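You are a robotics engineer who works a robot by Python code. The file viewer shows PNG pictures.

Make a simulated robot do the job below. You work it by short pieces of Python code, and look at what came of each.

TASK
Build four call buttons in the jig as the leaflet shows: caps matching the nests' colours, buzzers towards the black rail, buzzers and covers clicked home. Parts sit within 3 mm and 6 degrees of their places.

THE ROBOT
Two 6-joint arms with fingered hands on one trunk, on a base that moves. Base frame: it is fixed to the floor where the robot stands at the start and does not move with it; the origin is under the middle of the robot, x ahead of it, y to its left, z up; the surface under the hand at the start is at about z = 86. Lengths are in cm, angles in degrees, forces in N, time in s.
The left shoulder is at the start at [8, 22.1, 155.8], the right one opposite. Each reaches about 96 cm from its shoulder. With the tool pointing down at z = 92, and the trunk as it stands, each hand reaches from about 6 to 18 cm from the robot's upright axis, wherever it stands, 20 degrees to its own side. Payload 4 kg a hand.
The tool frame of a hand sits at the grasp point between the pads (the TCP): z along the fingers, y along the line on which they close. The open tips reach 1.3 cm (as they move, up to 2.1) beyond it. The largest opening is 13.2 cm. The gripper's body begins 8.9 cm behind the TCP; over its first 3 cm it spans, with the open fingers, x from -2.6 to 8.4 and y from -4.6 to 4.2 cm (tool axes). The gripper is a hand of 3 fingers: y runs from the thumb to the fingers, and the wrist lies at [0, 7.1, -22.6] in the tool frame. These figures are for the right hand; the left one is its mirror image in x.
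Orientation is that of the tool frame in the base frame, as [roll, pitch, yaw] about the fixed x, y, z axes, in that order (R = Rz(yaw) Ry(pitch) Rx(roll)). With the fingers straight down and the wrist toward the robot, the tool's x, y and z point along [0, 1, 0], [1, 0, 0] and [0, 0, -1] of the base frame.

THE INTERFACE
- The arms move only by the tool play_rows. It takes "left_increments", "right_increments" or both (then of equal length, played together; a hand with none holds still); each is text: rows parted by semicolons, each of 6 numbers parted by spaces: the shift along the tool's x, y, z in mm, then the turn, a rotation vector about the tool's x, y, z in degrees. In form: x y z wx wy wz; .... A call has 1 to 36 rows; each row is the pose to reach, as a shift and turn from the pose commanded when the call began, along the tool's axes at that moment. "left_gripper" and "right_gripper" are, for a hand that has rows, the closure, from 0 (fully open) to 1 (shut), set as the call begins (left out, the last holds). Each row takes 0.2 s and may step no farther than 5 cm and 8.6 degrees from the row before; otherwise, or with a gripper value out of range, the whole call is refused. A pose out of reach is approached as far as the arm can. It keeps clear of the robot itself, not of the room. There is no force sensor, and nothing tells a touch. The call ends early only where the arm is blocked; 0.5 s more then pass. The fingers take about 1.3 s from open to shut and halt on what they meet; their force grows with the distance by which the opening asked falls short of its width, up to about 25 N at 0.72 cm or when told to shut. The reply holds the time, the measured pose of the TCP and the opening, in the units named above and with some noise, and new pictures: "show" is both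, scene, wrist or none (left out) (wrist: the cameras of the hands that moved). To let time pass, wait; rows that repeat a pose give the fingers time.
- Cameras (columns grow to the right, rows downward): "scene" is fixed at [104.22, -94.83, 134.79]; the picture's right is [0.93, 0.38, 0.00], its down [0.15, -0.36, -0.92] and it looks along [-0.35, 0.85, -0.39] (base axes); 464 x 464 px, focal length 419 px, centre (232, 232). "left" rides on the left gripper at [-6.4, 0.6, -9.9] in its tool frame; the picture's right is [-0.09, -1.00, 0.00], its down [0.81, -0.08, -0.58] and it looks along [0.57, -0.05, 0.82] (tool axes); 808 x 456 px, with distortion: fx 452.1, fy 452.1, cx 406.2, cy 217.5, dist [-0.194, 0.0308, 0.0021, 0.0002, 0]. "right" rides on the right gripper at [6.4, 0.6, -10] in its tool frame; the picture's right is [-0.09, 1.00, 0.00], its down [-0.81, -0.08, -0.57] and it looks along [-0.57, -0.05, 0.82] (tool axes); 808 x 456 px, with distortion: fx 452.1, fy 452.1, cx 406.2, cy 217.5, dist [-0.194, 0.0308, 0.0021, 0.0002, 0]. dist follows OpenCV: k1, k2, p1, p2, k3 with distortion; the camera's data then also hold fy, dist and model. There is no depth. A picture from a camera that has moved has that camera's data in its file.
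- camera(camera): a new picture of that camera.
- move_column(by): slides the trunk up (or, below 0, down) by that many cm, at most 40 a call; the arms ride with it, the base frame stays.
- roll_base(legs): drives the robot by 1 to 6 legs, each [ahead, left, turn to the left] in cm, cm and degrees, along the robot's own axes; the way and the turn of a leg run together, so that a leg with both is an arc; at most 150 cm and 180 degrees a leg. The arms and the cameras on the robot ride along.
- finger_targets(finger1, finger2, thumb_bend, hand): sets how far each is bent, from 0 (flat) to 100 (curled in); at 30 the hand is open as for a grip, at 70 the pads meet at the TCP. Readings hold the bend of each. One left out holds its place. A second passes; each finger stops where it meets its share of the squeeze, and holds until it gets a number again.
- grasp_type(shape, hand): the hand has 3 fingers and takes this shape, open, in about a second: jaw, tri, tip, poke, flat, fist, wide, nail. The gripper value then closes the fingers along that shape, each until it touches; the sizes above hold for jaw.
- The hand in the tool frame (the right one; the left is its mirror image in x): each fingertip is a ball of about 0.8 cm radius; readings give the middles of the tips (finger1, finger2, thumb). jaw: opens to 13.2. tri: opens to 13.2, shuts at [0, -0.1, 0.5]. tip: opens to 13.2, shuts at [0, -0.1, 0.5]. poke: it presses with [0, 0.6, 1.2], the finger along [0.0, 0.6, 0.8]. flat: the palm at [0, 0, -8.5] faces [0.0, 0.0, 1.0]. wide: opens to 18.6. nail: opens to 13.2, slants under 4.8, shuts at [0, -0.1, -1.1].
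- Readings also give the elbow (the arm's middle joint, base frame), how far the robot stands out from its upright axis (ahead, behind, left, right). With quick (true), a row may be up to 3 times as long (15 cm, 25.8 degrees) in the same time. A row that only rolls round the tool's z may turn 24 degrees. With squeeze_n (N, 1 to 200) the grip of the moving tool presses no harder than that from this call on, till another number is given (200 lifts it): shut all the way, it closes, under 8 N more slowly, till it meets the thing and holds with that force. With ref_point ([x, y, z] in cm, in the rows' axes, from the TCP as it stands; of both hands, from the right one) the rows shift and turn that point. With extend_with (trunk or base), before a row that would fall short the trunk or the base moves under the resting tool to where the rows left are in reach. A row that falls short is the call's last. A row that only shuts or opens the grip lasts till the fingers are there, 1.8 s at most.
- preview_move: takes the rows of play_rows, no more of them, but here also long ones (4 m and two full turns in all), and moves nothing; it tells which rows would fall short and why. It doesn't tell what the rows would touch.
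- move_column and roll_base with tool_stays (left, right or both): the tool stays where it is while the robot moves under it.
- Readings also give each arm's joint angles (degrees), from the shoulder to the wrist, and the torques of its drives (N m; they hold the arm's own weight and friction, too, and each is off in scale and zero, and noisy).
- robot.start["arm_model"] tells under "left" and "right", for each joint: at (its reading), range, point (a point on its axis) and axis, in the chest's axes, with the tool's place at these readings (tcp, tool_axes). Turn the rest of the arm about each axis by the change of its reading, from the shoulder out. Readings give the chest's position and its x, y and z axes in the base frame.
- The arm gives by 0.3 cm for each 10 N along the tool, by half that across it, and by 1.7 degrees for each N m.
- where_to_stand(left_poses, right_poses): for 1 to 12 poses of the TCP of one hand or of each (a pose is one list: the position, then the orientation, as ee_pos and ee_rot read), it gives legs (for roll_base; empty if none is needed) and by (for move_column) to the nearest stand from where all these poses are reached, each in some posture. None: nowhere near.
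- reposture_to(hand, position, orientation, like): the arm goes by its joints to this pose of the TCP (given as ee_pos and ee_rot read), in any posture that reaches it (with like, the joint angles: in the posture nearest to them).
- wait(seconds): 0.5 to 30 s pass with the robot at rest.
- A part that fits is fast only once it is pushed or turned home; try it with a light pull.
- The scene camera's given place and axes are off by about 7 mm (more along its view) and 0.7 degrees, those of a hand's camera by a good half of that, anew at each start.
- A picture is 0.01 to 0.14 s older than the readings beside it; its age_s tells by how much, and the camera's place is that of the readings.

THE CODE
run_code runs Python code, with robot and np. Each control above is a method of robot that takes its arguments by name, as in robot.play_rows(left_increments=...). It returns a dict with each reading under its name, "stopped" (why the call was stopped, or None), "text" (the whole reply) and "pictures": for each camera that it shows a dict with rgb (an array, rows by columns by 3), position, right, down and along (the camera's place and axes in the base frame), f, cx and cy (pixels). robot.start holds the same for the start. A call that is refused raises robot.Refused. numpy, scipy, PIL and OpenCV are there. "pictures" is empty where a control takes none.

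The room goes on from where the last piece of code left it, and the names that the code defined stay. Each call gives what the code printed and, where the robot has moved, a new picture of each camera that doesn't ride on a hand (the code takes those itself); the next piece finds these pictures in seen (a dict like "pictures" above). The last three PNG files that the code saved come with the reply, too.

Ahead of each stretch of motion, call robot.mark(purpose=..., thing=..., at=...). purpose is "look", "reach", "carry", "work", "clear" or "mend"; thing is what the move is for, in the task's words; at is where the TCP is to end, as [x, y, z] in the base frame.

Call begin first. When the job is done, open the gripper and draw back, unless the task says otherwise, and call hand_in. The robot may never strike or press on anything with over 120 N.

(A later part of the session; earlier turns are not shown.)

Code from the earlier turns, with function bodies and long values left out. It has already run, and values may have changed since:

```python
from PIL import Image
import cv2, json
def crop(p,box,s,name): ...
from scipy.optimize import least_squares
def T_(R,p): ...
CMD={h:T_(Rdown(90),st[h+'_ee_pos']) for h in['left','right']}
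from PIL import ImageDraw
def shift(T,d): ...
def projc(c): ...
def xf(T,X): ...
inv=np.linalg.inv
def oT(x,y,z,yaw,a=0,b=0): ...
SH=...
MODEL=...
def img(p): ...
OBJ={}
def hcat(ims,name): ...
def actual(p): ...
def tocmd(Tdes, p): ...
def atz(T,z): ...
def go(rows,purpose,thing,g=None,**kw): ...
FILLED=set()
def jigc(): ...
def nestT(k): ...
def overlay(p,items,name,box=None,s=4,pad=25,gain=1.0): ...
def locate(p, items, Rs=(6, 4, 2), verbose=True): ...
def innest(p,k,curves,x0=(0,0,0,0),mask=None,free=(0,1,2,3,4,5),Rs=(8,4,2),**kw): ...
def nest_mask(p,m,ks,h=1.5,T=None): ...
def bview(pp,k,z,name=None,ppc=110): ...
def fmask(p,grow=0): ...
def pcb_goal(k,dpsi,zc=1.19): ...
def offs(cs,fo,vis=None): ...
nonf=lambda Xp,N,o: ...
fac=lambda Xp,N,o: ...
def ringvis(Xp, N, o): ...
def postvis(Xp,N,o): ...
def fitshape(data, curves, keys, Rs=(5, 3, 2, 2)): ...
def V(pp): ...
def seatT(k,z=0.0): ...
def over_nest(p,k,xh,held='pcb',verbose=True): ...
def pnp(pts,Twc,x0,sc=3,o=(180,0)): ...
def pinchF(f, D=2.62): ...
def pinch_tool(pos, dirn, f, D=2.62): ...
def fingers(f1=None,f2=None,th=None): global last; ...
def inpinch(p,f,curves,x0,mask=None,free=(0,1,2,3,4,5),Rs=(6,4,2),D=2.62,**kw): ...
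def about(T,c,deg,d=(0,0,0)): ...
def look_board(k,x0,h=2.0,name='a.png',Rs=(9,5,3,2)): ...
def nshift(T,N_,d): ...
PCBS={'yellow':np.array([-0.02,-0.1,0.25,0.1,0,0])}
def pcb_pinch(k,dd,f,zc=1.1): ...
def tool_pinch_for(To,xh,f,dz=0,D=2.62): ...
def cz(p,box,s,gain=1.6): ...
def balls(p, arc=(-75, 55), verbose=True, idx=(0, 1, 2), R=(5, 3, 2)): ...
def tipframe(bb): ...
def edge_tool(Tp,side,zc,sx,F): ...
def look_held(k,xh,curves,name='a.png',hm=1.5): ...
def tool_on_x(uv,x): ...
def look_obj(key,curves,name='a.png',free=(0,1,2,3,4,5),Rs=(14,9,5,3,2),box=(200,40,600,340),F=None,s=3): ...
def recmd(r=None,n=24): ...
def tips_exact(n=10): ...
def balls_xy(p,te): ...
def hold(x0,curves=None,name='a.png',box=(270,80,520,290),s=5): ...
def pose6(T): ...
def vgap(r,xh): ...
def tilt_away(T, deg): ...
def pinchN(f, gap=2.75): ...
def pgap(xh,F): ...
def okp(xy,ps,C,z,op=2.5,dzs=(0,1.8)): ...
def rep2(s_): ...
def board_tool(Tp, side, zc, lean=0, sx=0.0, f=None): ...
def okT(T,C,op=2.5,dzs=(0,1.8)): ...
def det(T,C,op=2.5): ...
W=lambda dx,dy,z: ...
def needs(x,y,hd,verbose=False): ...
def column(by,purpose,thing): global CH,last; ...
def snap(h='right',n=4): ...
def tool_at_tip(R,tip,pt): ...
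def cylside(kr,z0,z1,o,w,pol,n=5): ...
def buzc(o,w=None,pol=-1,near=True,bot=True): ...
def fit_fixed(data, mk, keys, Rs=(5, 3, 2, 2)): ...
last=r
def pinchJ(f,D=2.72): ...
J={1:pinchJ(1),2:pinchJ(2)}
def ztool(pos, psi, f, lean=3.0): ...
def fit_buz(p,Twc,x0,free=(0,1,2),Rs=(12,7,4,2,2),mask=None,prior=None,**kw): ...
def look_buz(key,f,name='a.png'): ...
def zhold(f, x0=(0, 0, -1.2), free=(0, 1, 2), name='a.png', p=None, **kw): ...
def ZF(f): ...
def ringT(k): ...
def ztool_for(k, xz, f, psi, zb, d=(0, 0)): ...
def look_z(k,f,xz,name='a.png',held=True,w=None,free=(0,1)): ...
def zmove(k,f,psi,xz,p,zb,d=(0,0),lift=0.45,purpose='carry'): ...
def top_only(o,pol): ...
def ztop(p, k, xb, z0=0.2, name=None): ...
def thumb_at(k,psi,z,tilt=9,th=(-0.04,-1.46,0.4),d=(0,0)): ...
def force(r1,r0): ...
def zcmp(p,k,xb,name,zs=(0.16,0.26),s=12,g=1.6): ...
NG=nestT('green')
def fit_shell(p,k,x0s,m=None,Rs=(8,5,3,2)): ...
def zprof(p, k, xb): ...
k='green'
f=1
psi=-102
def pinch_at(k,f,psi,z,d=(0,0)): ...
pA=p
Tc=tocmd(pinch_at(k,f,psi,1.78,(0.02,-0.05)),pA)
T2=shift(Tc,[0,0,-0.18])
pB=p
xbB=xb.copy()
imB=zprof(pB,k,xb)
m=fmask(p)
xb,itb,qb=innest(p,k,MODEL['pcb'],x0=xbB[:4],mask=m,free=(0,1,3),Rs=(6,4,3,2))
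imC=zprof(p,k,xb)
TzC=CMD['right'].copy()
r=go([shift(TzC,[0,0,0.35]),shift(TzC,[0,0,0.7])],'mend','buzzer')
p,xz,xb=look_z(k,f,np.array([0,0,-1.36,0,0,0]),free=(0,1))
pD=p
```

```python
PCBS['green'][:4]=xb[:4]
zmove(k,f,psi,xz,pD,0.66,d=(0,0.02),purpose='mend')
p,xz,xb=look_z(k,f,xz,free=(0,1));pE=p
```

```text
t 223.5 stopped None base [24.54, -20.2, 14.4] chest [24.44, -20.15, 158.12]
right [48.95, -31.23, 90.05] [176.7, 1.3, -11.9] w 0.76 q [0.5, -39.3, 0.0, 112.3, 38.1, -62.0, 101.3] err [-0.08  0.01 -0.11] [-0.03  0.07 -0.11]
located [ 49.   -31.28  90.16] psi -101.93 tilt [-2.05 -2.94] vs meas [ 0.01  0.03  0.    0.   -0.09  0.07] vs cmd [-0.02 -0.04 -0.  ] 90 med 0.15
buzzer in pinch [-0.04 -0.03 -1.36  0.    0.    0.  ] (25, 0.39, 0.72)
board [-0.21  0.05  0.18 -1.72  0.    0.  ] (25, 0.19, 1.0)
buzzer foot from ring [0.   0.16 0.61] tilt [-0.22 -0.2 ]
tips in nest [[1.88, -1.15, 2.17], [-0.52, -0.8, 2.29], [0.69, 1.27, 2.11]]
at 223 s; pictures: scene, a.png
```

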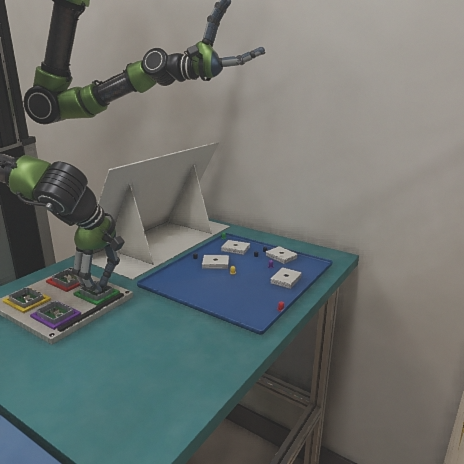

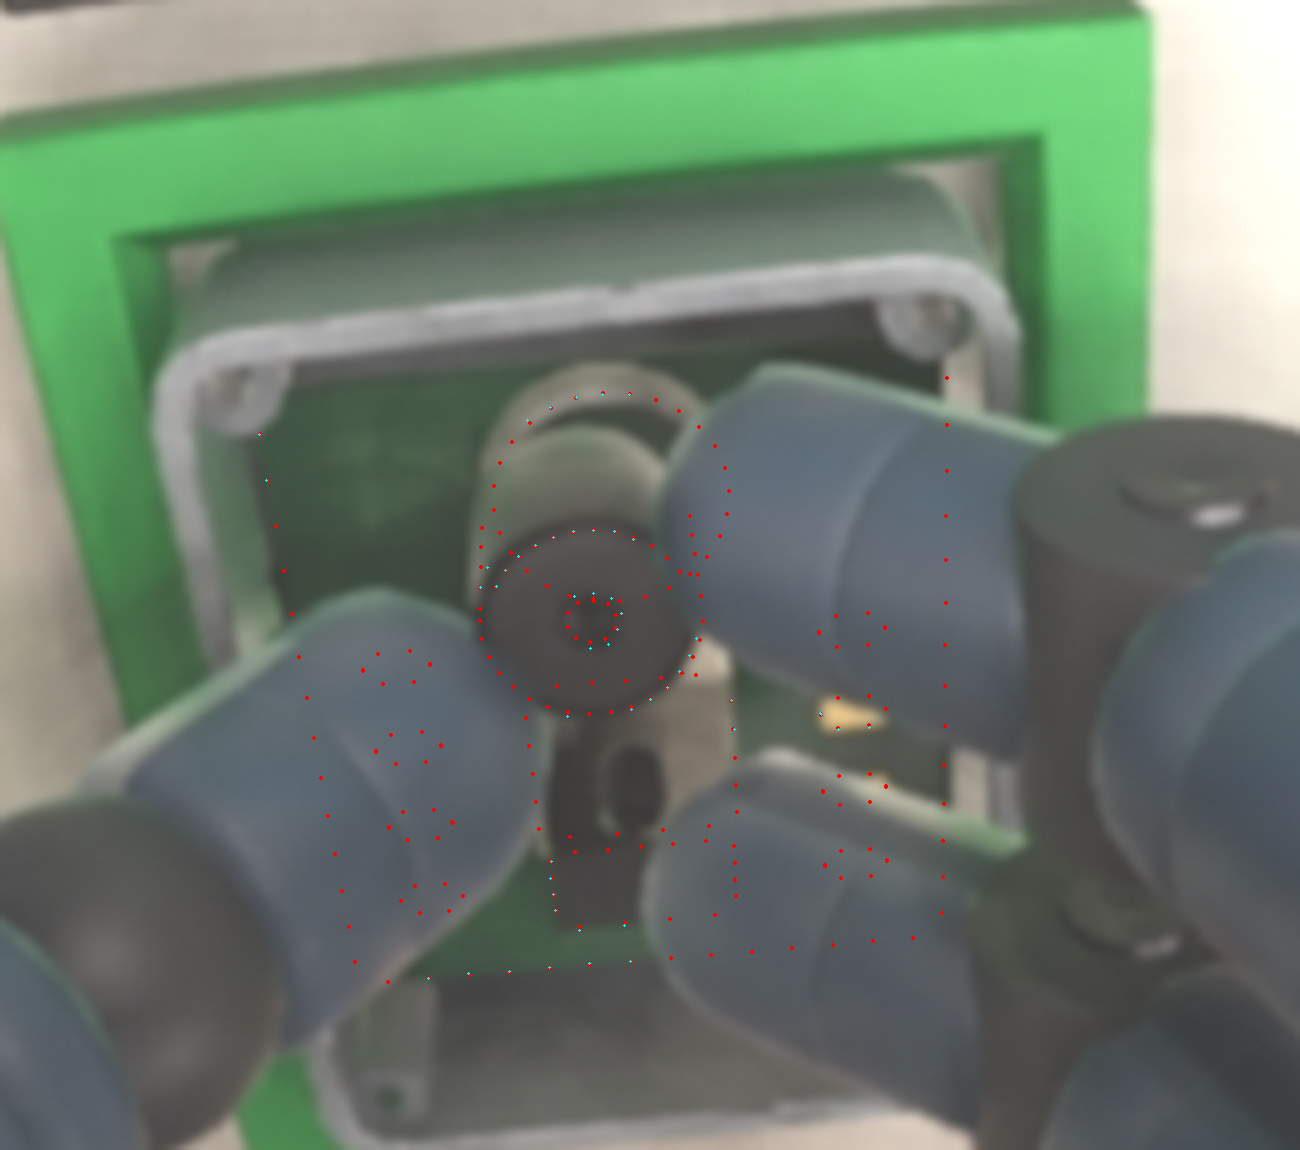

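```python
PCBS['green'][:4]=xb[:4]
Tc=shift(CMD['right'],NG[:3,:3]@np.array([0.0,-0.15,0]))
go([Tc,shift(Tc,[0,0,-0.12]),shift(Tc,[0,0,-0.32])],'mend','buzzer')
p,xz,xb=look_z(k,f,xz,free=(0,1));pF=p
zprof(p,k,xb).save('b.png')
```

```text
t 224.4 stopped None base [24.54, -20.2, 14.4] chest [24.43, -20.14, 158.12]
right [49.2, -31.41, 89.87] [176.7, 1.3, -11.9] w 0.76 q [1.7, -39.1, 0.0, 111.8, 38.4, -62.4, 100.0] err [ 0.21 -0.02  0.03] [-0.03  0.07 -0.11]
located [ 49.1  -31.46  89.92] psi -101.92 tilt [-2.06 -2.95] vs meas [-0.06 -0.03  0.    0.04 -0.09  0.06] vs cmd [ 0.1  -0.08  0.08] 99 med 0.14
buzzer in pinch [-0.03 -0.03 -1.36  0.    0.    0.  ] (27, 0.44, 0.63)
board [-0.03  0.04  0.18 -0.6   0.    0.  ] (34, 0.19, 0.97)
buzzer foot from ring [-0.04 -0.02  0.37] tilt [-0.21 -0.18]
tips in nest [[2.01, -1.31, 1.94], [-0.38, -0.96, 2.06], [0.82, 1.11, 1.88]]
ring | [-0.    0.02] | (10, 0.07, 0.9) | hole y -0.048 z 0.142 n4 | far y 0.000 z 0.200 n0 | near y -0.036 z 0.363 n16 | both y -0.044 z 0.367 n23
at 224 s; pictures: scene, a.png, b.png
```

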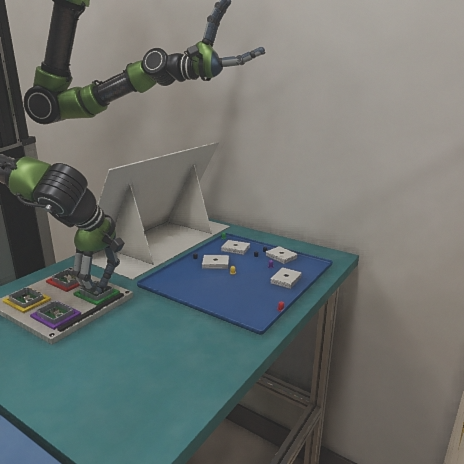

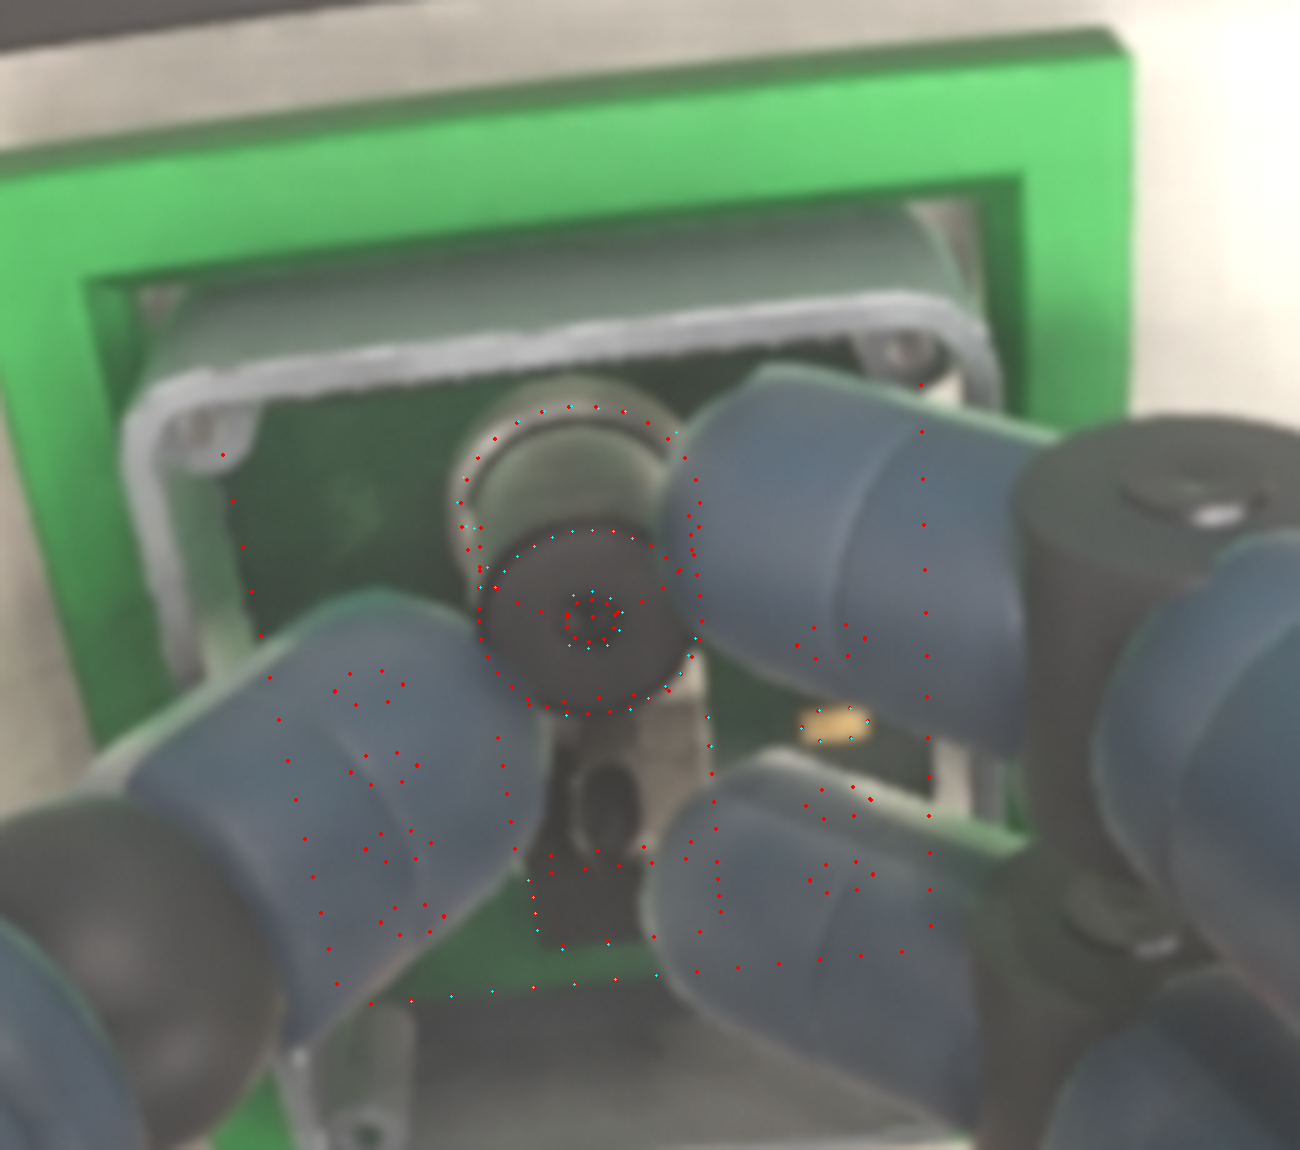

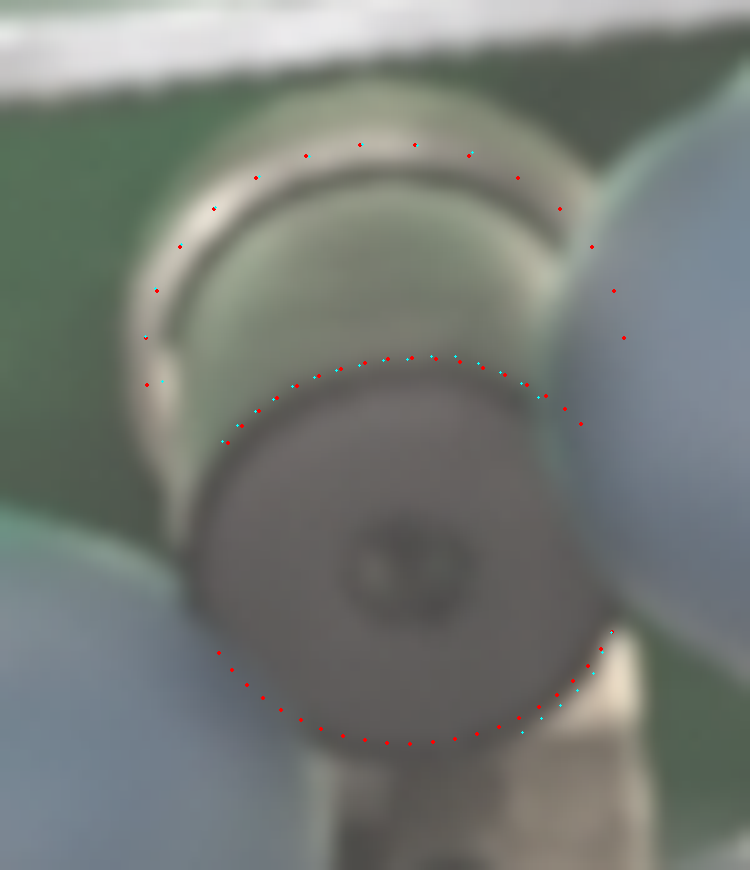

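```python
PCBS['green'][:4]=xb[:4]
T0=CMD['right'].copy()
r=go([T0,T0,shift(T0,[0,0,0.3]),shift(T0,[0,0,0.65])],'work','buzzer',g=0.915,squeeze_n=12)
def look_ring(k,f,name='a.png'):
    p=snap('right',8);m=fmask(p)
    locate(p,[(oT(*OBJ['jig']),jigc(),nest_mask(p,m.copy(),FILLED,1.6))])
    xb,itb,qb=innest(p,k,MODEL['pcb'],x0=PCBS[k][:4],mask=m,free=(0,1,3),Rs=(5,3,2));print('board',xb,qb)
    Tr=nestT(k)@oT(*xb[:4])@T_(np.eye(3),[SH['rx'],0,0])
    tp=xf(inv(Tr)@actual(p),p['r']['right_fingertips']);print('tips from ring',tp.round(2).tolist(),p['r']['right_bend'],'mid',((tp[f-1]+tp[2])/2).round(2),'pinch',(inv(Tr)@actual(p)@J[f])[:3,3])
    im=zprof(p,k,xb);a=Image.fromarray(np.clip(img(p)*1.3,0,255).astype(np.uint8)).crop((270,50,530,280)).resize((260*3,230*3),Image.BICUBIC);hcat([a,im],name)
    return p,xb
pG,xb=look_ring(k,f)
```

```text
t 225.6 stopped None base [24.54, -20.2, 14.4] chest [24.43, -20.14, 158.12]
right [49.25, -31.49, 90.59] [176.7, 1.3, -11.9] w 1.07 q [1.7, -39.4, 0.0, 113.0, 38.1, -63.1, 100.7] err [ 0.26 -0.1   0.1 ] [-0.03  0.07 -0.11]
located [ 49.15 -31.46  90.52] psi -101.93 tilt [-2.04 -2.93] vs meas [-0.05  0.01  0.07  0.02 -0.05  0.03] vs cmd [ 0.15 -0.07  0.03] 93 med 0.15
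board [-0.03  0.06  0.18 -0.19  0.    0.  ] (48, 0.31, 0.88)
tips from ring [[0.69, -1.33, 2.31], [-1.74, -1.3, 2.41], [-0.61, 1.4, 2.28]] [67.0, 67.0, 66.0] mid [0.04 0.04 2.3 ] pinch [0.02 0.01 2.33]
ring | [ 0.01 -0.  ] | (10, 0.14, 0.8) | hole y -0.001 z 0.328 n9 | far y -0.030 z 0.342 n21 | near y -0.031 z 0.272 n17 | both y -0.031 z 0.327 n37
at 226 s; pictures: scene, a.png
```

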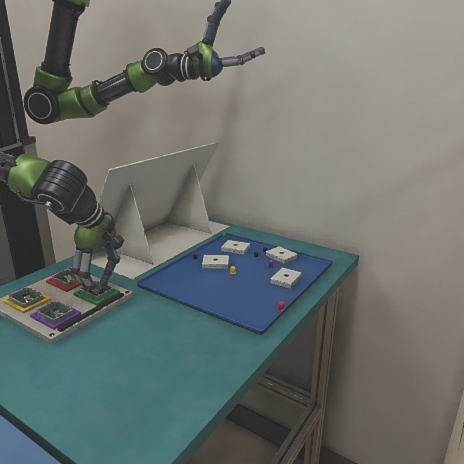

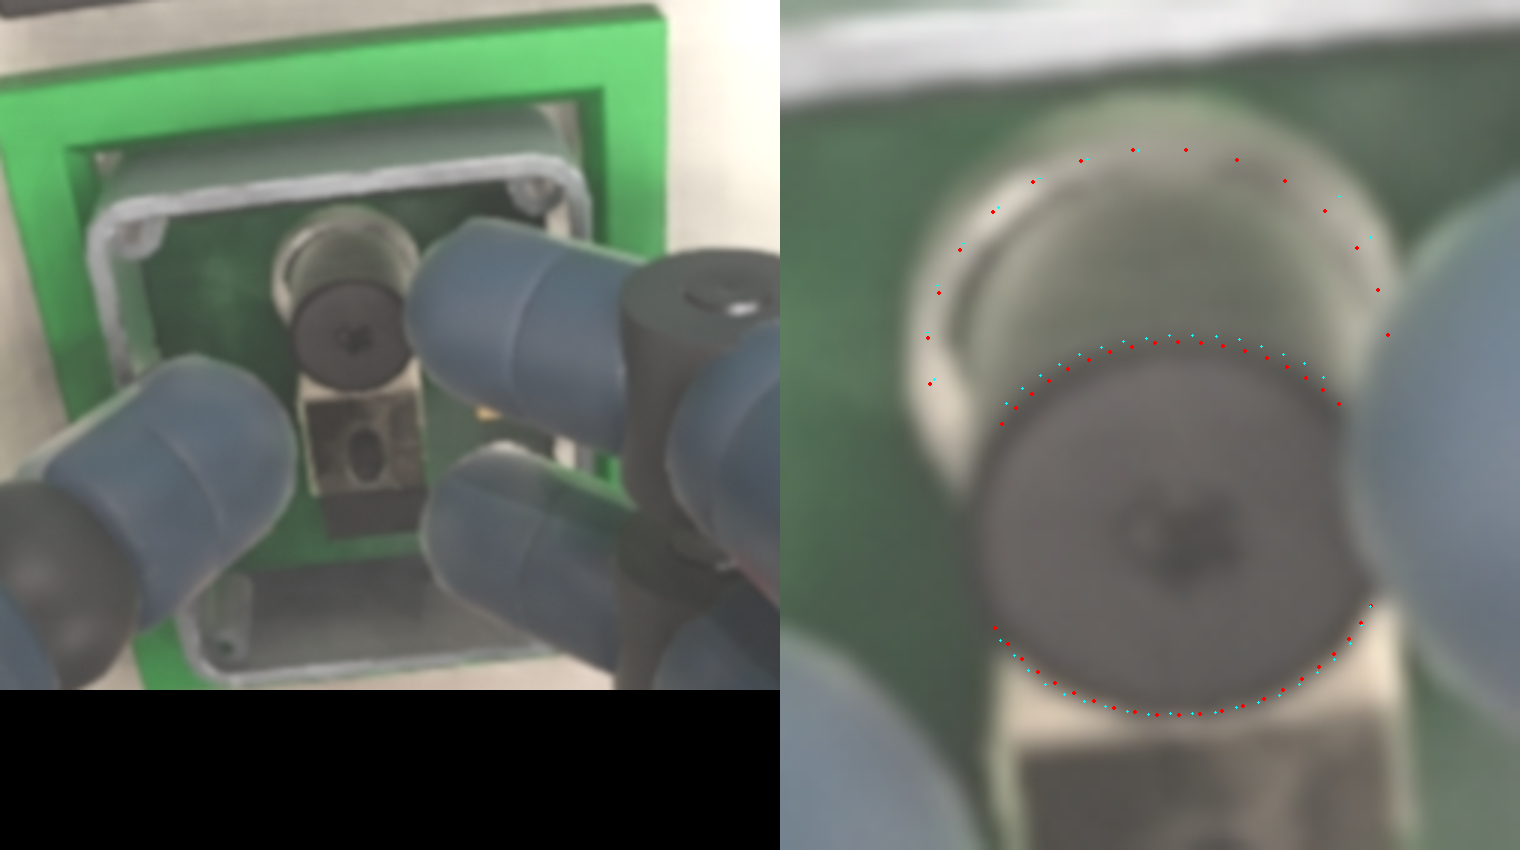

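```python
PCBS['green'][:4]=xb[:4]
T0=CMD['right'].copy();r0=last
r=go([T0,T0,shift(T0,[0,0,-0.25]),shift(T0,[0,0,-0.5]),shift(T0,[0,0,-0.75]),shift(T0,[0,0,-1.0])],'work','buzzer',g=1.0,squeeze_n=200)
force(r,r0)
pH1,xb=look_ring(k,f)
```

```text
t 227.8 stopped None base [24.54, -20.2, 14.4] chest [24.49, -20.09, 158.11]
right [49.21, -31.34, 90.39] [176.8, 1.1, -11.7] w 0.0 q [1.9, -39.2, 0.0, 112.7, 38.2, -63.2, 100.1] err [0.22 0.05 0.9 ] [ 0.06  0.28 -0.29]
dtau [ 0.57 -1.94 -0.15 -8.15 -0.29 -0.08 -0.04] F [-1.5 -3.3 26.2] Jz [0.   0.13 0.34 0.05 0.01 0.  ]
located [ 49.16 -31.46  90.45] psi -101.71 tilt [-1.82 -2.93] vs meas [ 0.01  0.07 -0.01  0.02 -0.1  -0.02] vs cmd [ 0.16 -0.07  0.96] 92 med 0.14
board [-0.08  0.16  0.18 -0.86  0.    0.  ] (26, 0.16, 0.92)
tips from ring [[0.68, -1.01, 2.02], [-1.65, -0.43, 2.4], [-0.45, 0.14, 2.73]] [68.0, 72.0, 76.0] mid [ 0.11 -0.44  2.37] pinch [ 0.08 -0.06  2.26]
ring | [ 0.01 -0.01] | (8, 0.23, 1.0) | hole y -0.014 z 0.184 n2 | far y -0.084 z 0.241 n2 | near y 0.071 z 0.254 n8 | both y -0.056 z 0.152 n8
at 228 s; pictures: scene, a.png
```

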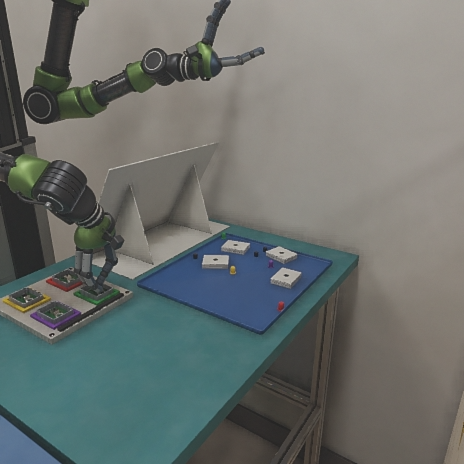

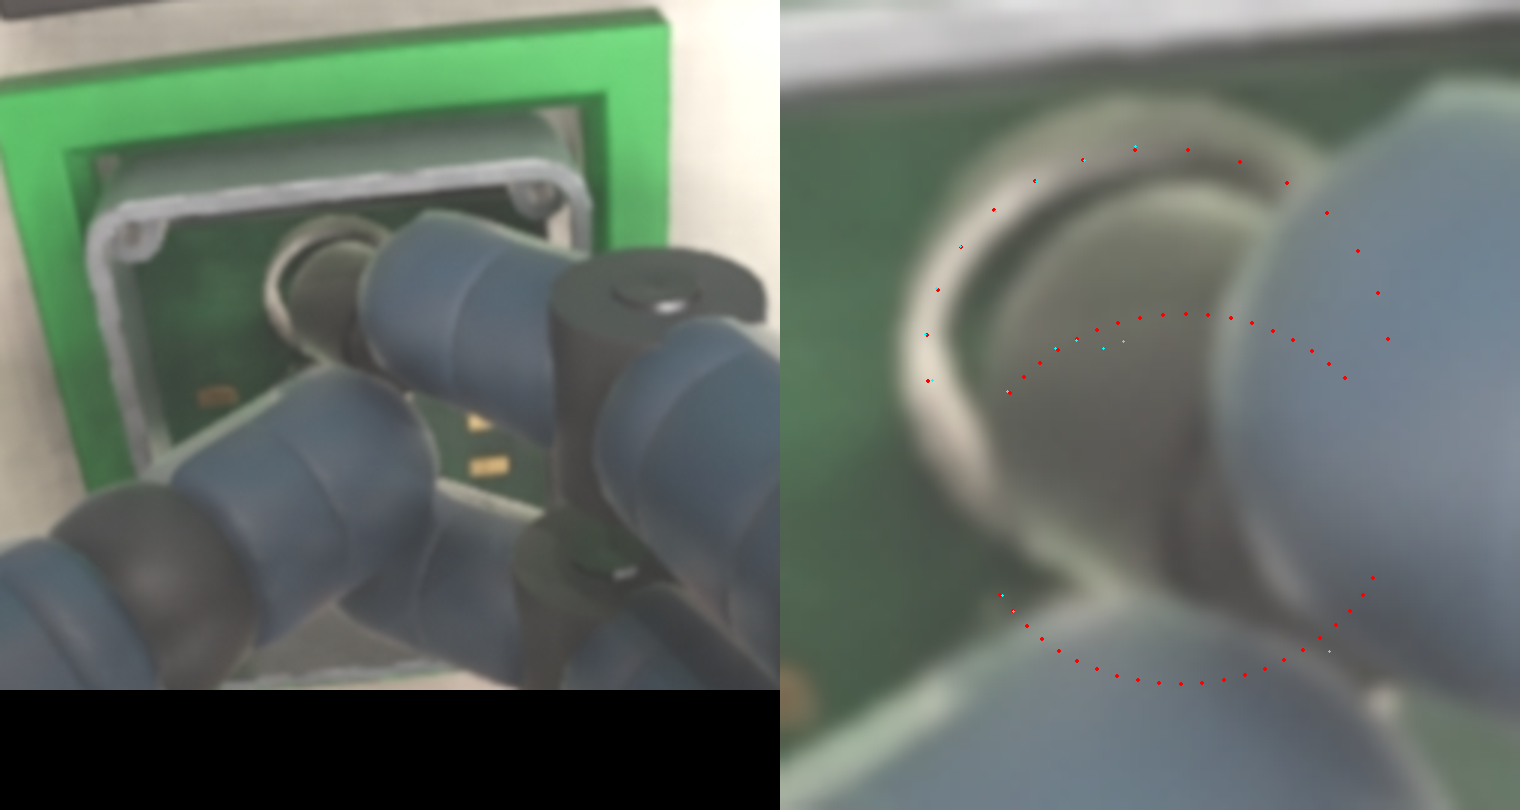

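```python
T1=CMD['right'].copy()
r=go([shift(T1,[0,0,0.45]),shift(T1,[0,0,0.95])],'mend','buzzer')
force(r,r0);print(r['right_fingertips'],r['right_bend'])
p=snap(n=4);crop(p,(270,50,530,280),4,'a.png')
```

```text
t 228.8 stopped None base [24.55, -20.19, 14.4] chest [24.53, -20.17, 157.96]
right [49.17, -31.5, 90.52] [176.7, 1.3, -12.0] w 0.0 q [1.7, -39.5, 0.0, 113.2, 38.1, -63.3, 100.6] err [ 0.18 -0.11  0.08] [-0.03  0.07 -0.01]
dtau [-0.48  2.12 -0.43 -0.61  0.37  0.01  0.02] F [-2.9 -4.9  5.8] Jz [0.   0.13 0.34 0.05 0.01 0.  ]
[[1.23, 0.97, 0.79], [-1.18, 0.15, 0.29], [0.05, -0.04, 0.04]] [68.0, 73.0, 76.0]
at 229 s; pictures: scene, a.png
```

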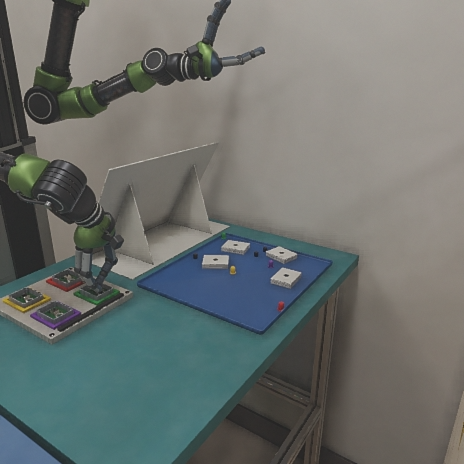

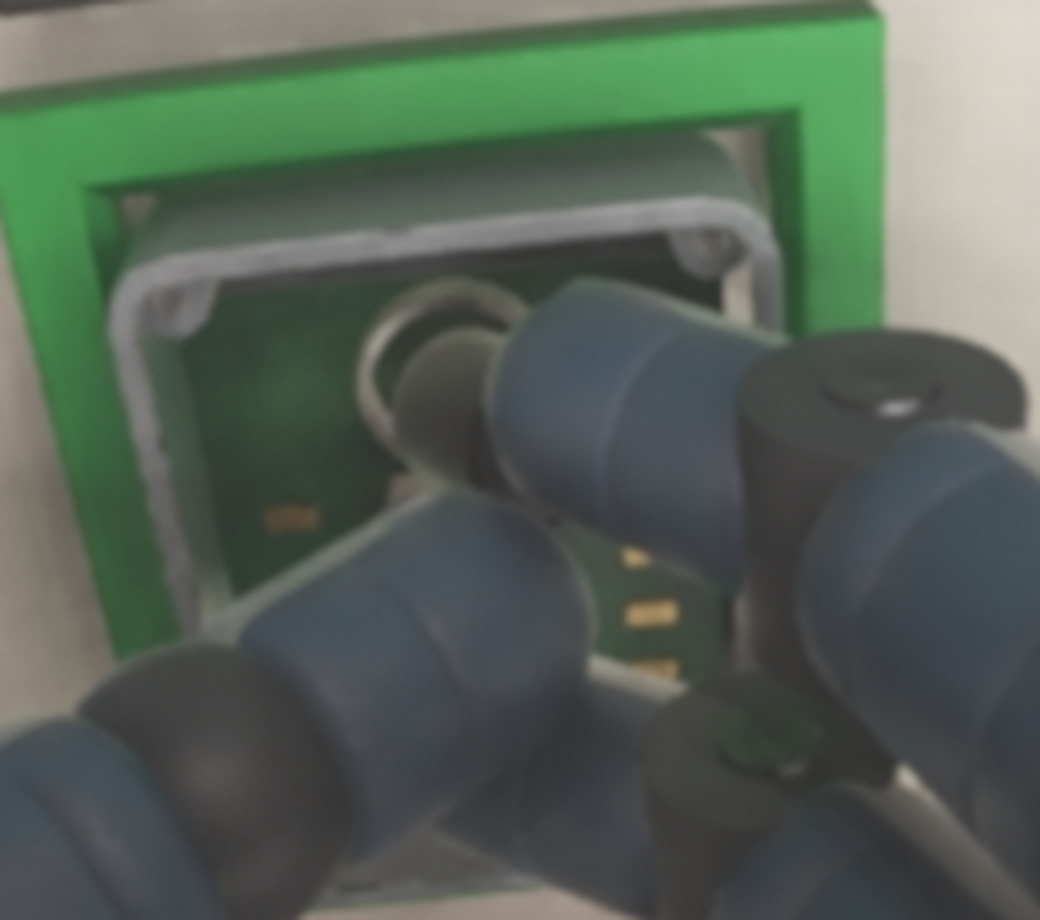

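```python
pI=snap(n=12);m=fmask(pI)
locate(pI,[(oT(*OBJ['jig']),jigc(),nest_mask(pI,m.copy(),FILLED,1.6))])
xb,itb,qb=innest(pI,k,MODEL['pcb'],x0=PCBS[k][:4],mask=m,free=(0,1,3),Rs=(5,3,2));print('board',xb,qb)
def big(p,box,s,g=2.0,gam=1.0):
    a=np.clip(img(p)*g,0,255);a=255*(a/255)**gam
    im=Image.fromarray(a.astype(np.uint8)).crop(box);return im.resize((im.width*s,im.height*s),Image.BICUBIC)
box=(350,110,430,200)
hcat([big(pH1,box,10),big(pI,box,10)],'a.png')
print(tips_exact(16))
```

```text
located [ 49.09 -31.47  90.56] psi -101.89 tilt [-2.01 -2.92] vs meas [-0.04 -0.    0.    0.02 -0.1  -0.02] vs cmd [ 0.09 -0.09  0.12] 91 med 0.15
board [-0.15  0.12  0.18 -1.58  0.    0.  ] (27, 0.16, 0.96)
[[ 1.21  0.98  0.79]
 [-1.19 -0.02  0.29]
 [ 0.02 -0.1  -0.02]]
at 229 s; pictures: scene, a.png
```

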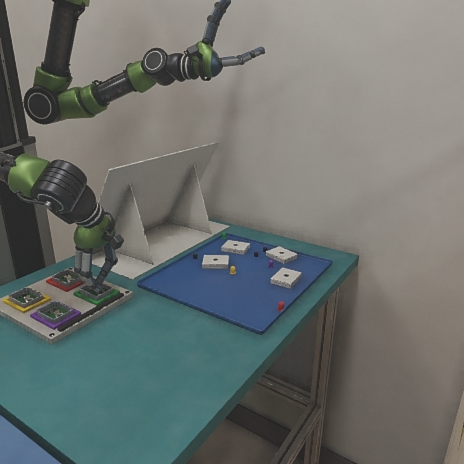

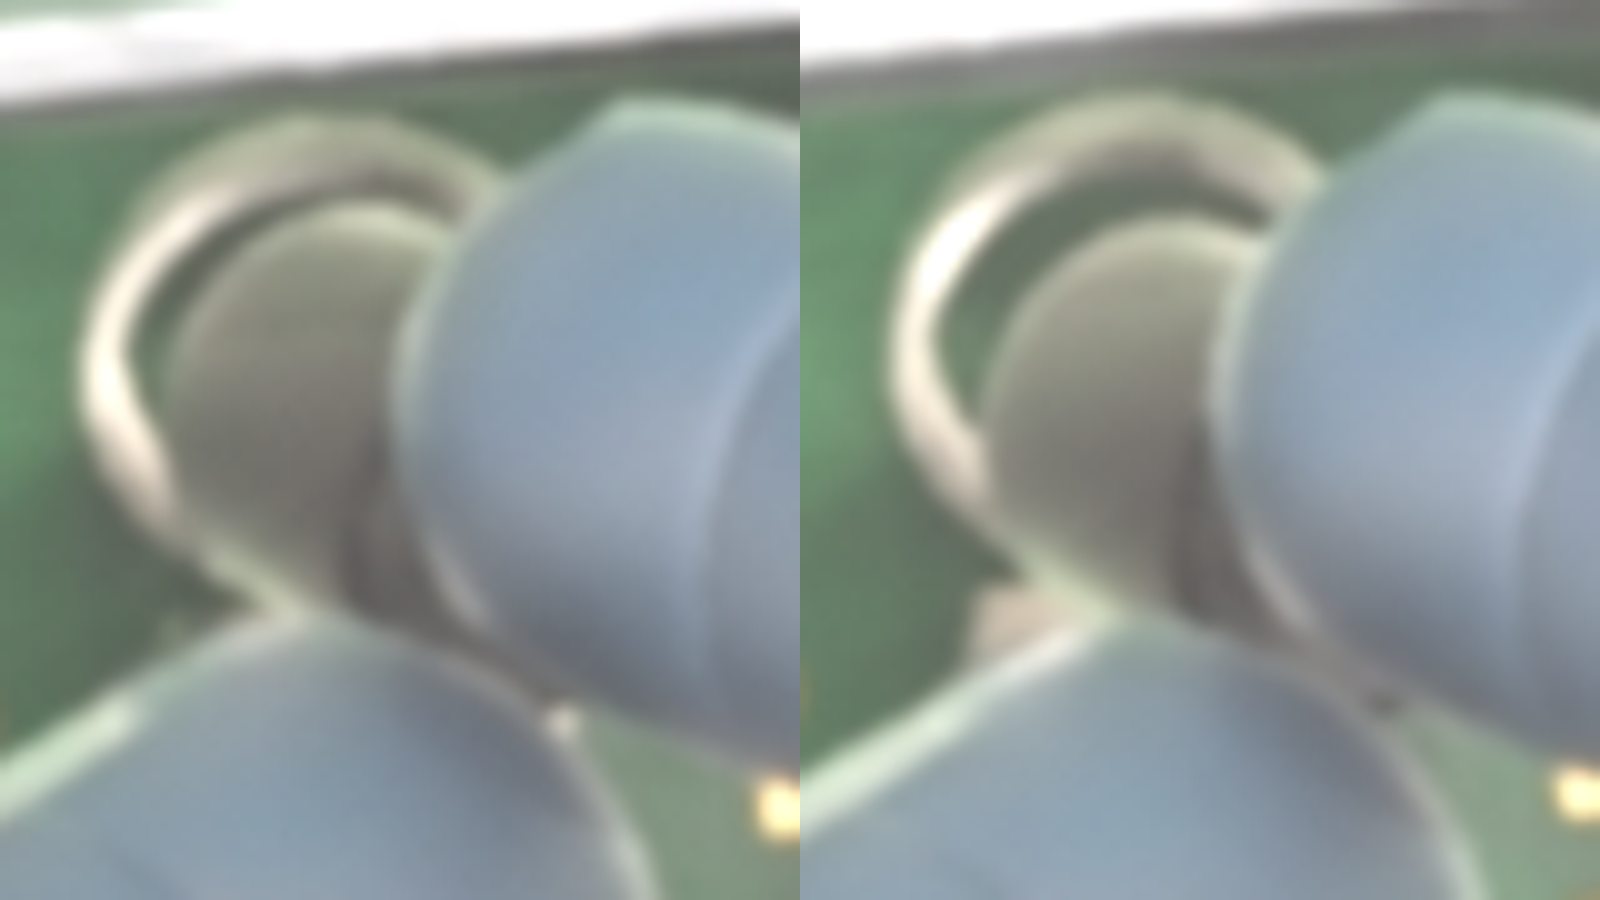

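```python
from scipy.spatial import cKDTree
def fit_tilt(p,Tr,foot,top,side,x0,H=1.12,r=0.6,prior=None):
    Tcr=inv(V(p))@Tr;t=np.linspace(0,2*np.pi,720);C=np.c_[r*np.cos(t),r*np.sin(t),0*t]
    def curves(x):
        To=Tcr@oT(x[0],x[1],x[2],0,x[3],x[4]);o=inv(To)[:3,3];a=np.arctan2(o[1],o[0]);b=np.arccos(r/np.hypot(o[0],o[1]))
        S=np.concatenate([np.c_[np.tile([r*np.cos(a+s*b),r*np.sin(a+s*b)],(200,1)),np.linspace(0,H,200)] for s in(1,-1)])
        return projc(xf(To,C)),projc(xf(To,C+[0,0,H])),projc(xf(To,S))
    def f(x):
        cs=curves(x);return np.r_[np.concatenate([cKDTree(c).query(np.array(q))[0] for c,q in zip(cs,(foot,top,side)) if len(q)]),(x[2]-x0[2])*(5 if prior is None else prior)]
    s=least_squares(f,x0,diff_step=None,x_scale=[.1,.1,.1,5,5],jac='3-point');return s.x,s.fun,curves(s.x)
cv=lambda L,ox:[((a-ox+.5)/10-.5+350,(b+.5)/10-.5+110) for a,b in L]
Tr=nestT(k)@oT(*xb[:4])@T_(np.eye(3),[SH['rx'],0,0])
foot=cv([(1175,215),(1230,222),(1110,230),(1050,275),(1005,335),(985,400),(985,460),(1000,530)],800)
top=cv([(1190,430),(1170,500),(1168,560),(1180,610),(1405,712)],800);side=cv([(1025,575),(1080,612)],800)
for z0 in(0.5,0.7,0.9):
    x,e,cs=fit_tilt(pI,Tr,foot,top,side,np.array([0,-.1,z0,20,-5.]),prior=20);print(x.round(2),np.sqrt((e**2).mean()).round(2))
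    To=Tr@oT(x[0],x[1],x[2],0,x[3],x[4]);print('  tips in buzzer',xf(inv(To)@actual(pI),[[1.21,.98,.79],[0.02,-.1,-.02]]).round(2).tolist())
x,e,cs=fit_tilt(pI,Tr,foot,top,side,np.array([0,-.1,.65,20,-5.]),prior=10);print(x)
im=big(pI,box,10);d=ImageDraw.Draw(im)
for c in cs:
    for u in c[::12]:a,b=(u[0]-350+.5)*10,(u[1]-110+.5)*10;d.ellipse([a-2,b-2,a+2,b+2],fill=(255,0,0))
im.save('a.png')
```

```text
[-0.1  -0.03  0.51 28.35  4.94] 0.73
  tips in buzzer [[0.71, -0.14, 1.92], [-0.53, 1.17, 1.98]]
[-0.01 -0.04  0.7  27.86  5.35] 0.71
  tips in buzzer [[0.61, -0.23, 1.74], [-0.63, 1.07, 1.81]]
[ 0.09 -0.06  0.89 27.32  5.71] 0.77
  tips in buzzer [[0.53, -0.32, 1.56], [-0.72, 0.98, 1.63]]
[-0.03 -0.04  0.65 27.96  5.22]
at 229 s; pictures: a.png
```

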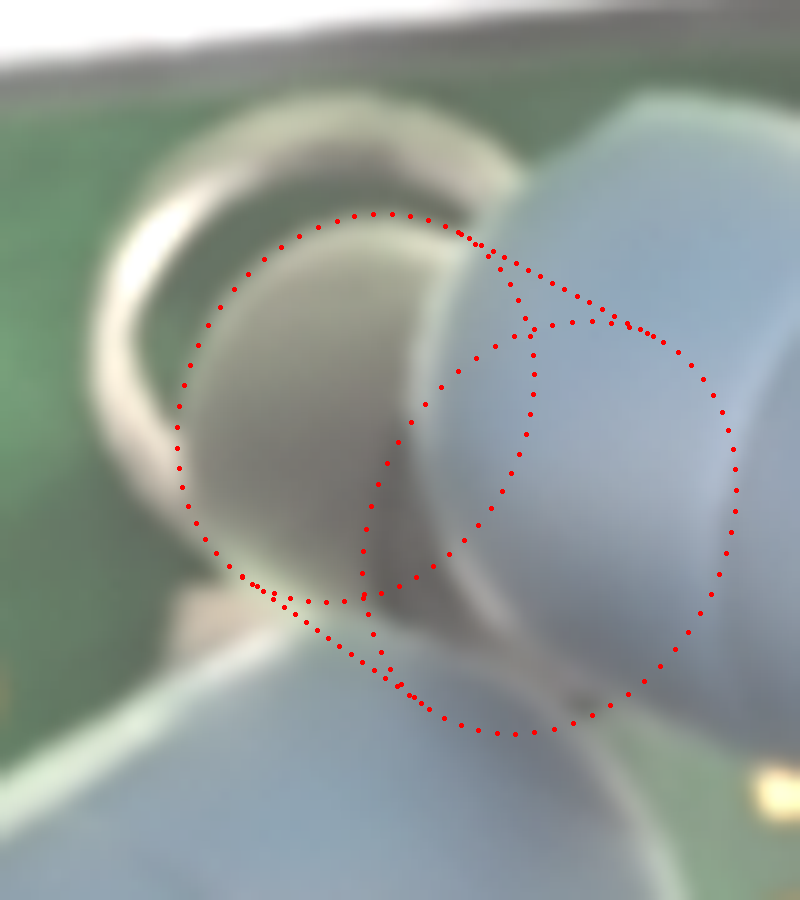

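```python
PCBS['green'][:4]=xb[:4]
T1=CMD['right'].copy()
r=go([T1,T1],'mend','buzzer',g=0.915,squeeze_n=12)
pJ,xb=look_ring(k,f)
```

```text
t 230.0 stopped None base [24.54, -20.2, 14.4] chest [24.54, -20.13, 157.98]
right [49.18, -31.47, 90.48] [176.7, 1.3, -12.0] w 1.14 q [1.6, -39.5, 0.0, 113.0, 38.1, -63.1, 100.7] err [ 0.19 -0.08  0.04] [-0.03  0.07 -0.01]
located [ 49.11 -31.47  90.54] psi -101.93 tilt [-2.01 -2.92] vs meas [-0.04 -0.   -0.01  0.02 -0.11  0.  ] vs cmd [ 0.12 -0.08  0.1 ] 101 med 0.14
board [-0.14  0.19  0.18 -0.71  0.    0.  ] (25, 0.26, 0.92)
tips from ring [[0.7, -1.47, 2.43], [-1.7, -1.54, 2.44], [-0.51, 1.36, 2.38]] [66.0, 66.0, 67.0] mid [ 0.09 -0.06  2.4 ] pinch [ 0.1  -0.11  2.35]
ring | [-0.12 -0.04] | (6, 0.18, 0.83) | hole y -0.069 z 0.001 n5 | far y -0.247 z 0.208 n8 | near y -0.114 z 0.211 n6 | both y -0.269 z 0.207 n17
at 230 s; pictures: scene, a.png
```

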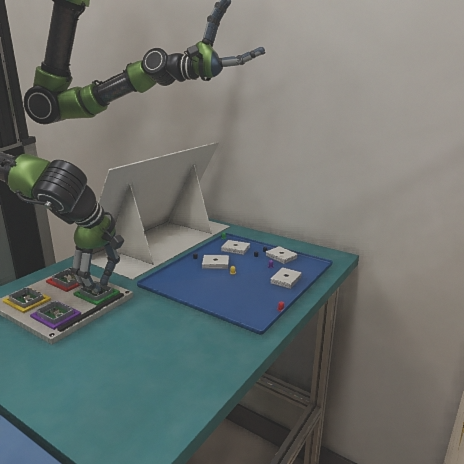

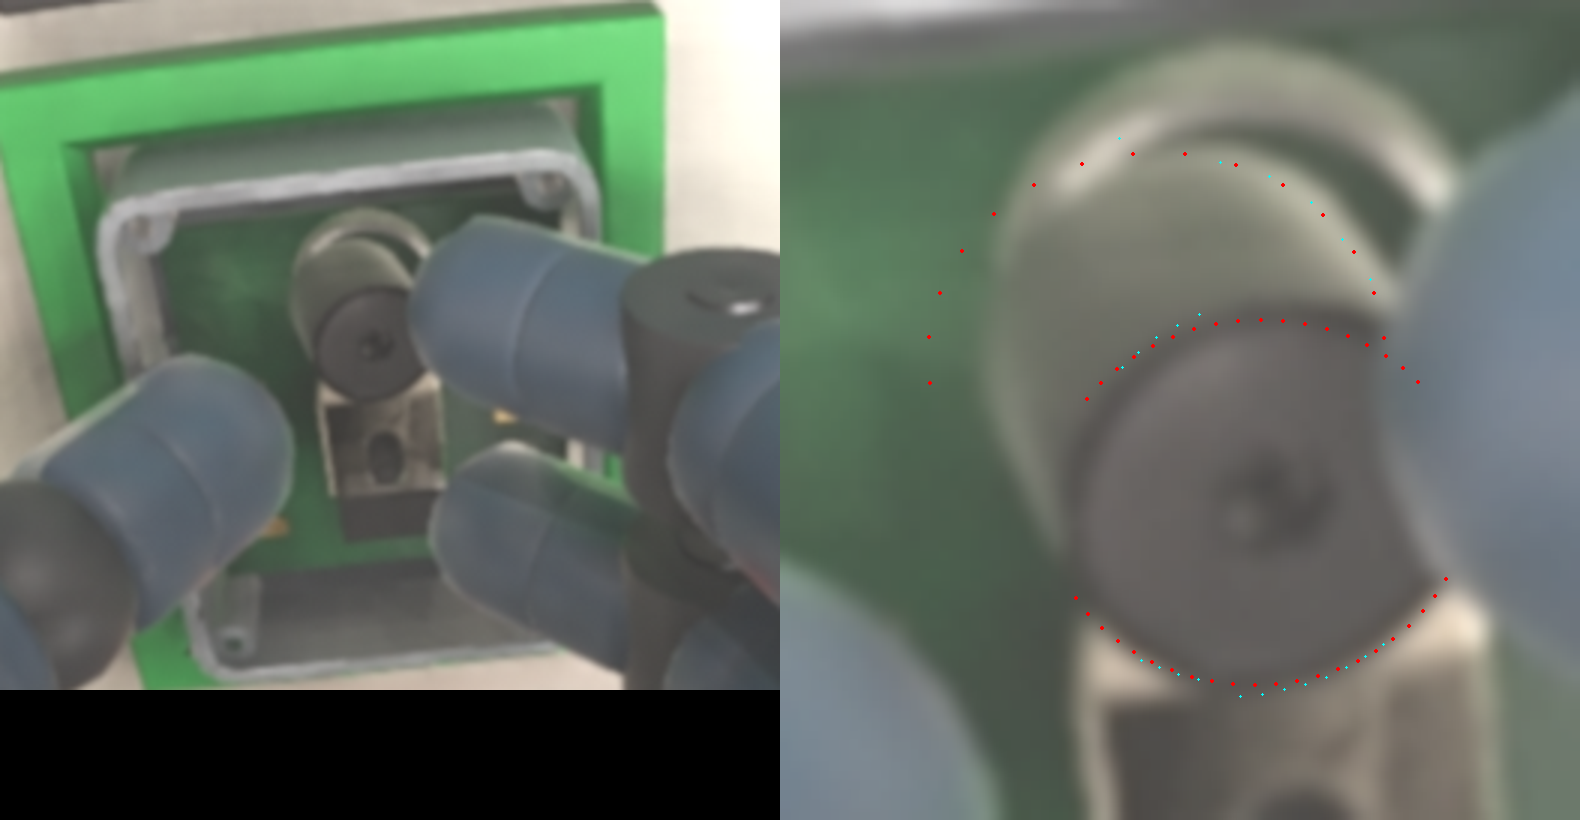

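```python
p=pJ;m=fmask(p)
m2=m.copy();cv2.fillConvexPoly(m2,np.array([[366,135],[385,128],[400,135],[412,150],[412,178],[395,186],[374,175],[366,155]]),1)
xb,itb,qb=innest(p,k,MODEL['pcb'],x0=[-0.1,-0.08,0.18,0],mask=m2,free=(0,1,3),Rs=(6,4,3,2));print('board',xb,qb)
xs,its,qs=innest(p,k,MODEL['base2'],x0=[0,0,0.07,0],mask=m,free=(0,1,3),Rs=(5,3,2));print('shell',xs,qs)
overlay(p,[itb,its],'a.png',box=(270,50,530,280),s=4,gain=1.4)
big(p,box,10).save('b.png')
```

```text
board [-0.14 -0.15  0.18 -0.24  0.    0.  ] (48, 0.29, 0.83)
shell [-0.03 -0.07  0.07  0.01  0.    0.  ] (61, 0.37, 0.9)
at 230 s; pictures: a.png, b.png
```

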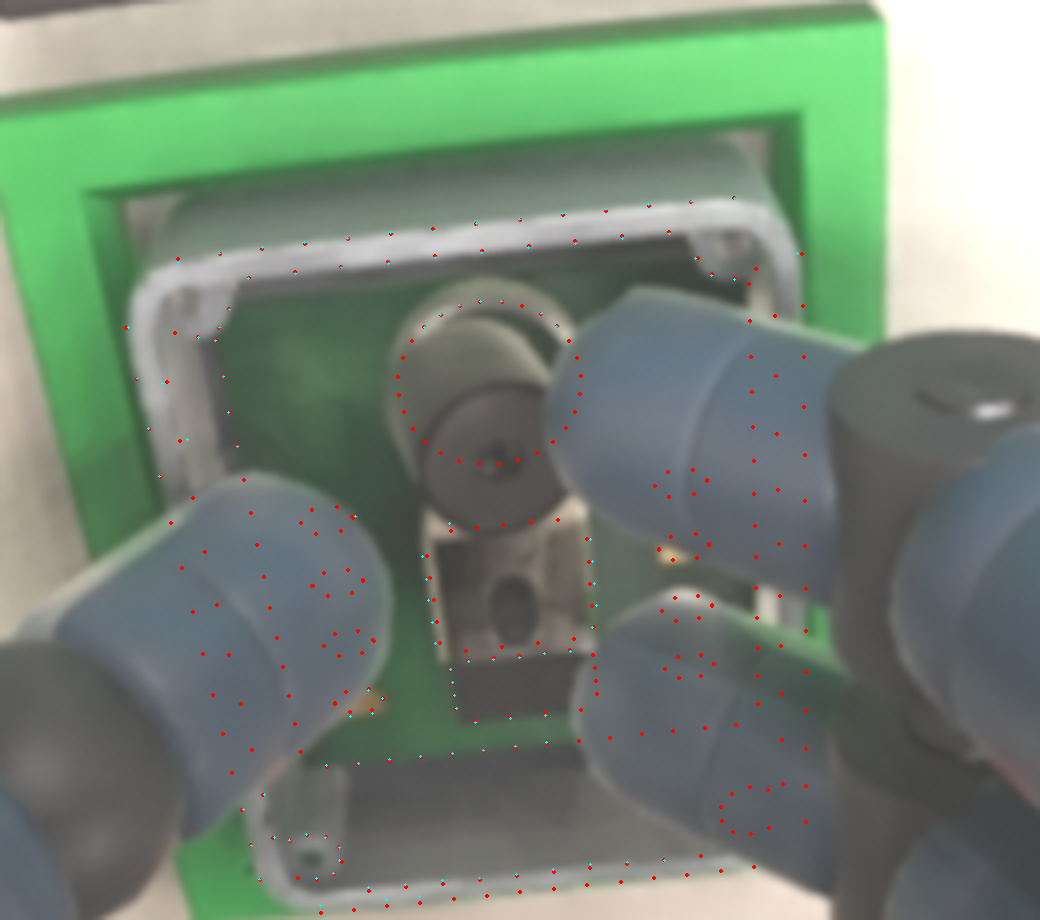

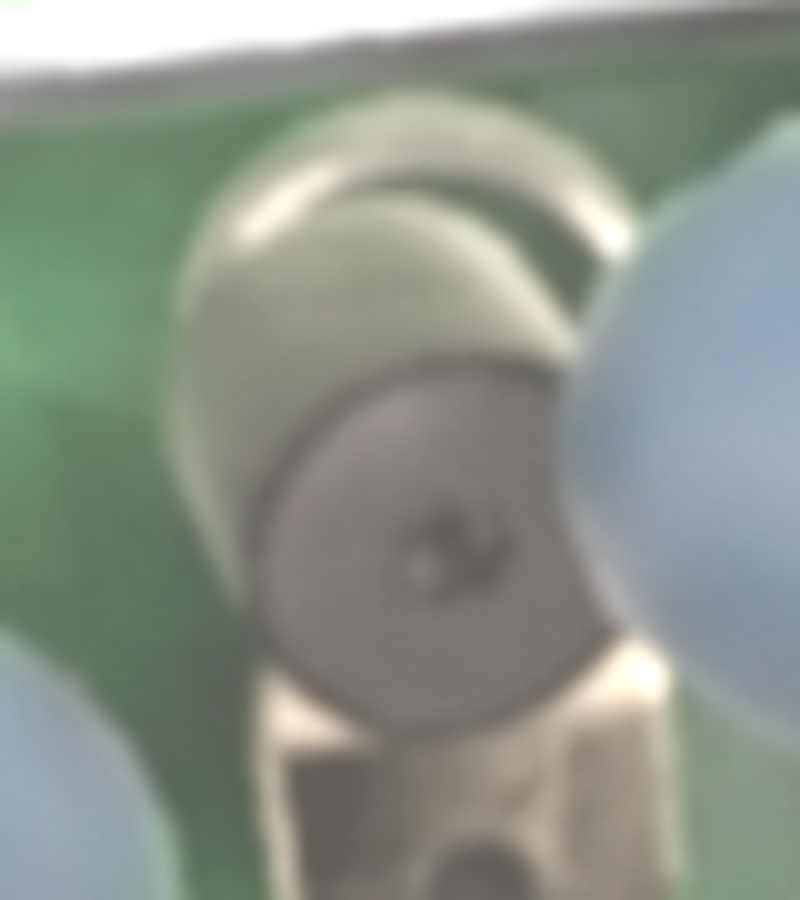

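```python
PCBS['green'][:4]=xb[:4];Tr=ringT(k)
foot=cv([(380,192),(440,200),(490,228),(320,205),(172,420)],0)
top=cv([(480,352),(400,365),(330,405),(275,470),(243,550),(245,620),(280,685),(350,728),(420,742),(500,725),(570,685),(620,635)],0);side=cv([(190,490),(225,580),(530,280),(565,335)],0)
for H in(1.0,1.12,1.2):
  for z0 in(0.35,0.5):
    x,e,cs=fit_tilt(pJ,Tr,foot,top,side,np.array([0,.15,z0,12,0.]),H=H,prior=20);print(H,x.round(2),np.sqrt((e**2).mean()).round(2),'top',xf(oT(x[0],x[1],x[2],0,x[3],x[4]),[0,0,H]).round(2))
x,e,cs=fit_tilt(pJ,Tr,foot,top,side,np.array([0,.15,.45,12,0.]),prior=10);print(x)
im=big(pJ,box,10);d=ImageDraw.Draw(im)
for c in cs:
    for u in c[::12]:a,b=(u[0]-350+.5)*10,(u[1]-110+.5)*10;d.ellipse([a-2,b-2,a+2,b+2],fill=(255,0,0))
im.save('a.png')
print((inv(Tr)@actual(pJ)@J[f])[:3,3])
```

```text
1.0 [-0.05  0.19  0.4  12.25 -2.25] 0.72 top [[-0.09 -0.02  1.38]]
1.0 [ 0.01  0.19  0.53 12.41 -2.01] 0.54 top [[-0.02 -0.03  1.51]]
1.12 [-0.06  0.2   0.36 11.37  0.09] 0.33 top [[-0.06 -0.02  1.46]]
1.12 [ 0.01  0.2   0.49 11.84  0.44] 0.32 top [[ 0.02 -0.03  1.59]]
1.2 [-0.06  0.2   0.34 11.12  1.76] 0.33 top [[-0.03 -0.03  1.51]]
1.2 [ 0.    0.2   0.47 11.52  2.14] 0.48 top [[ 0.05 -0.04  1.64]]
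[-0.02  0.2   0.44 11.75  0.34]
[0.1  0.21 2.35]
at 230 s; pictures: a.png
```

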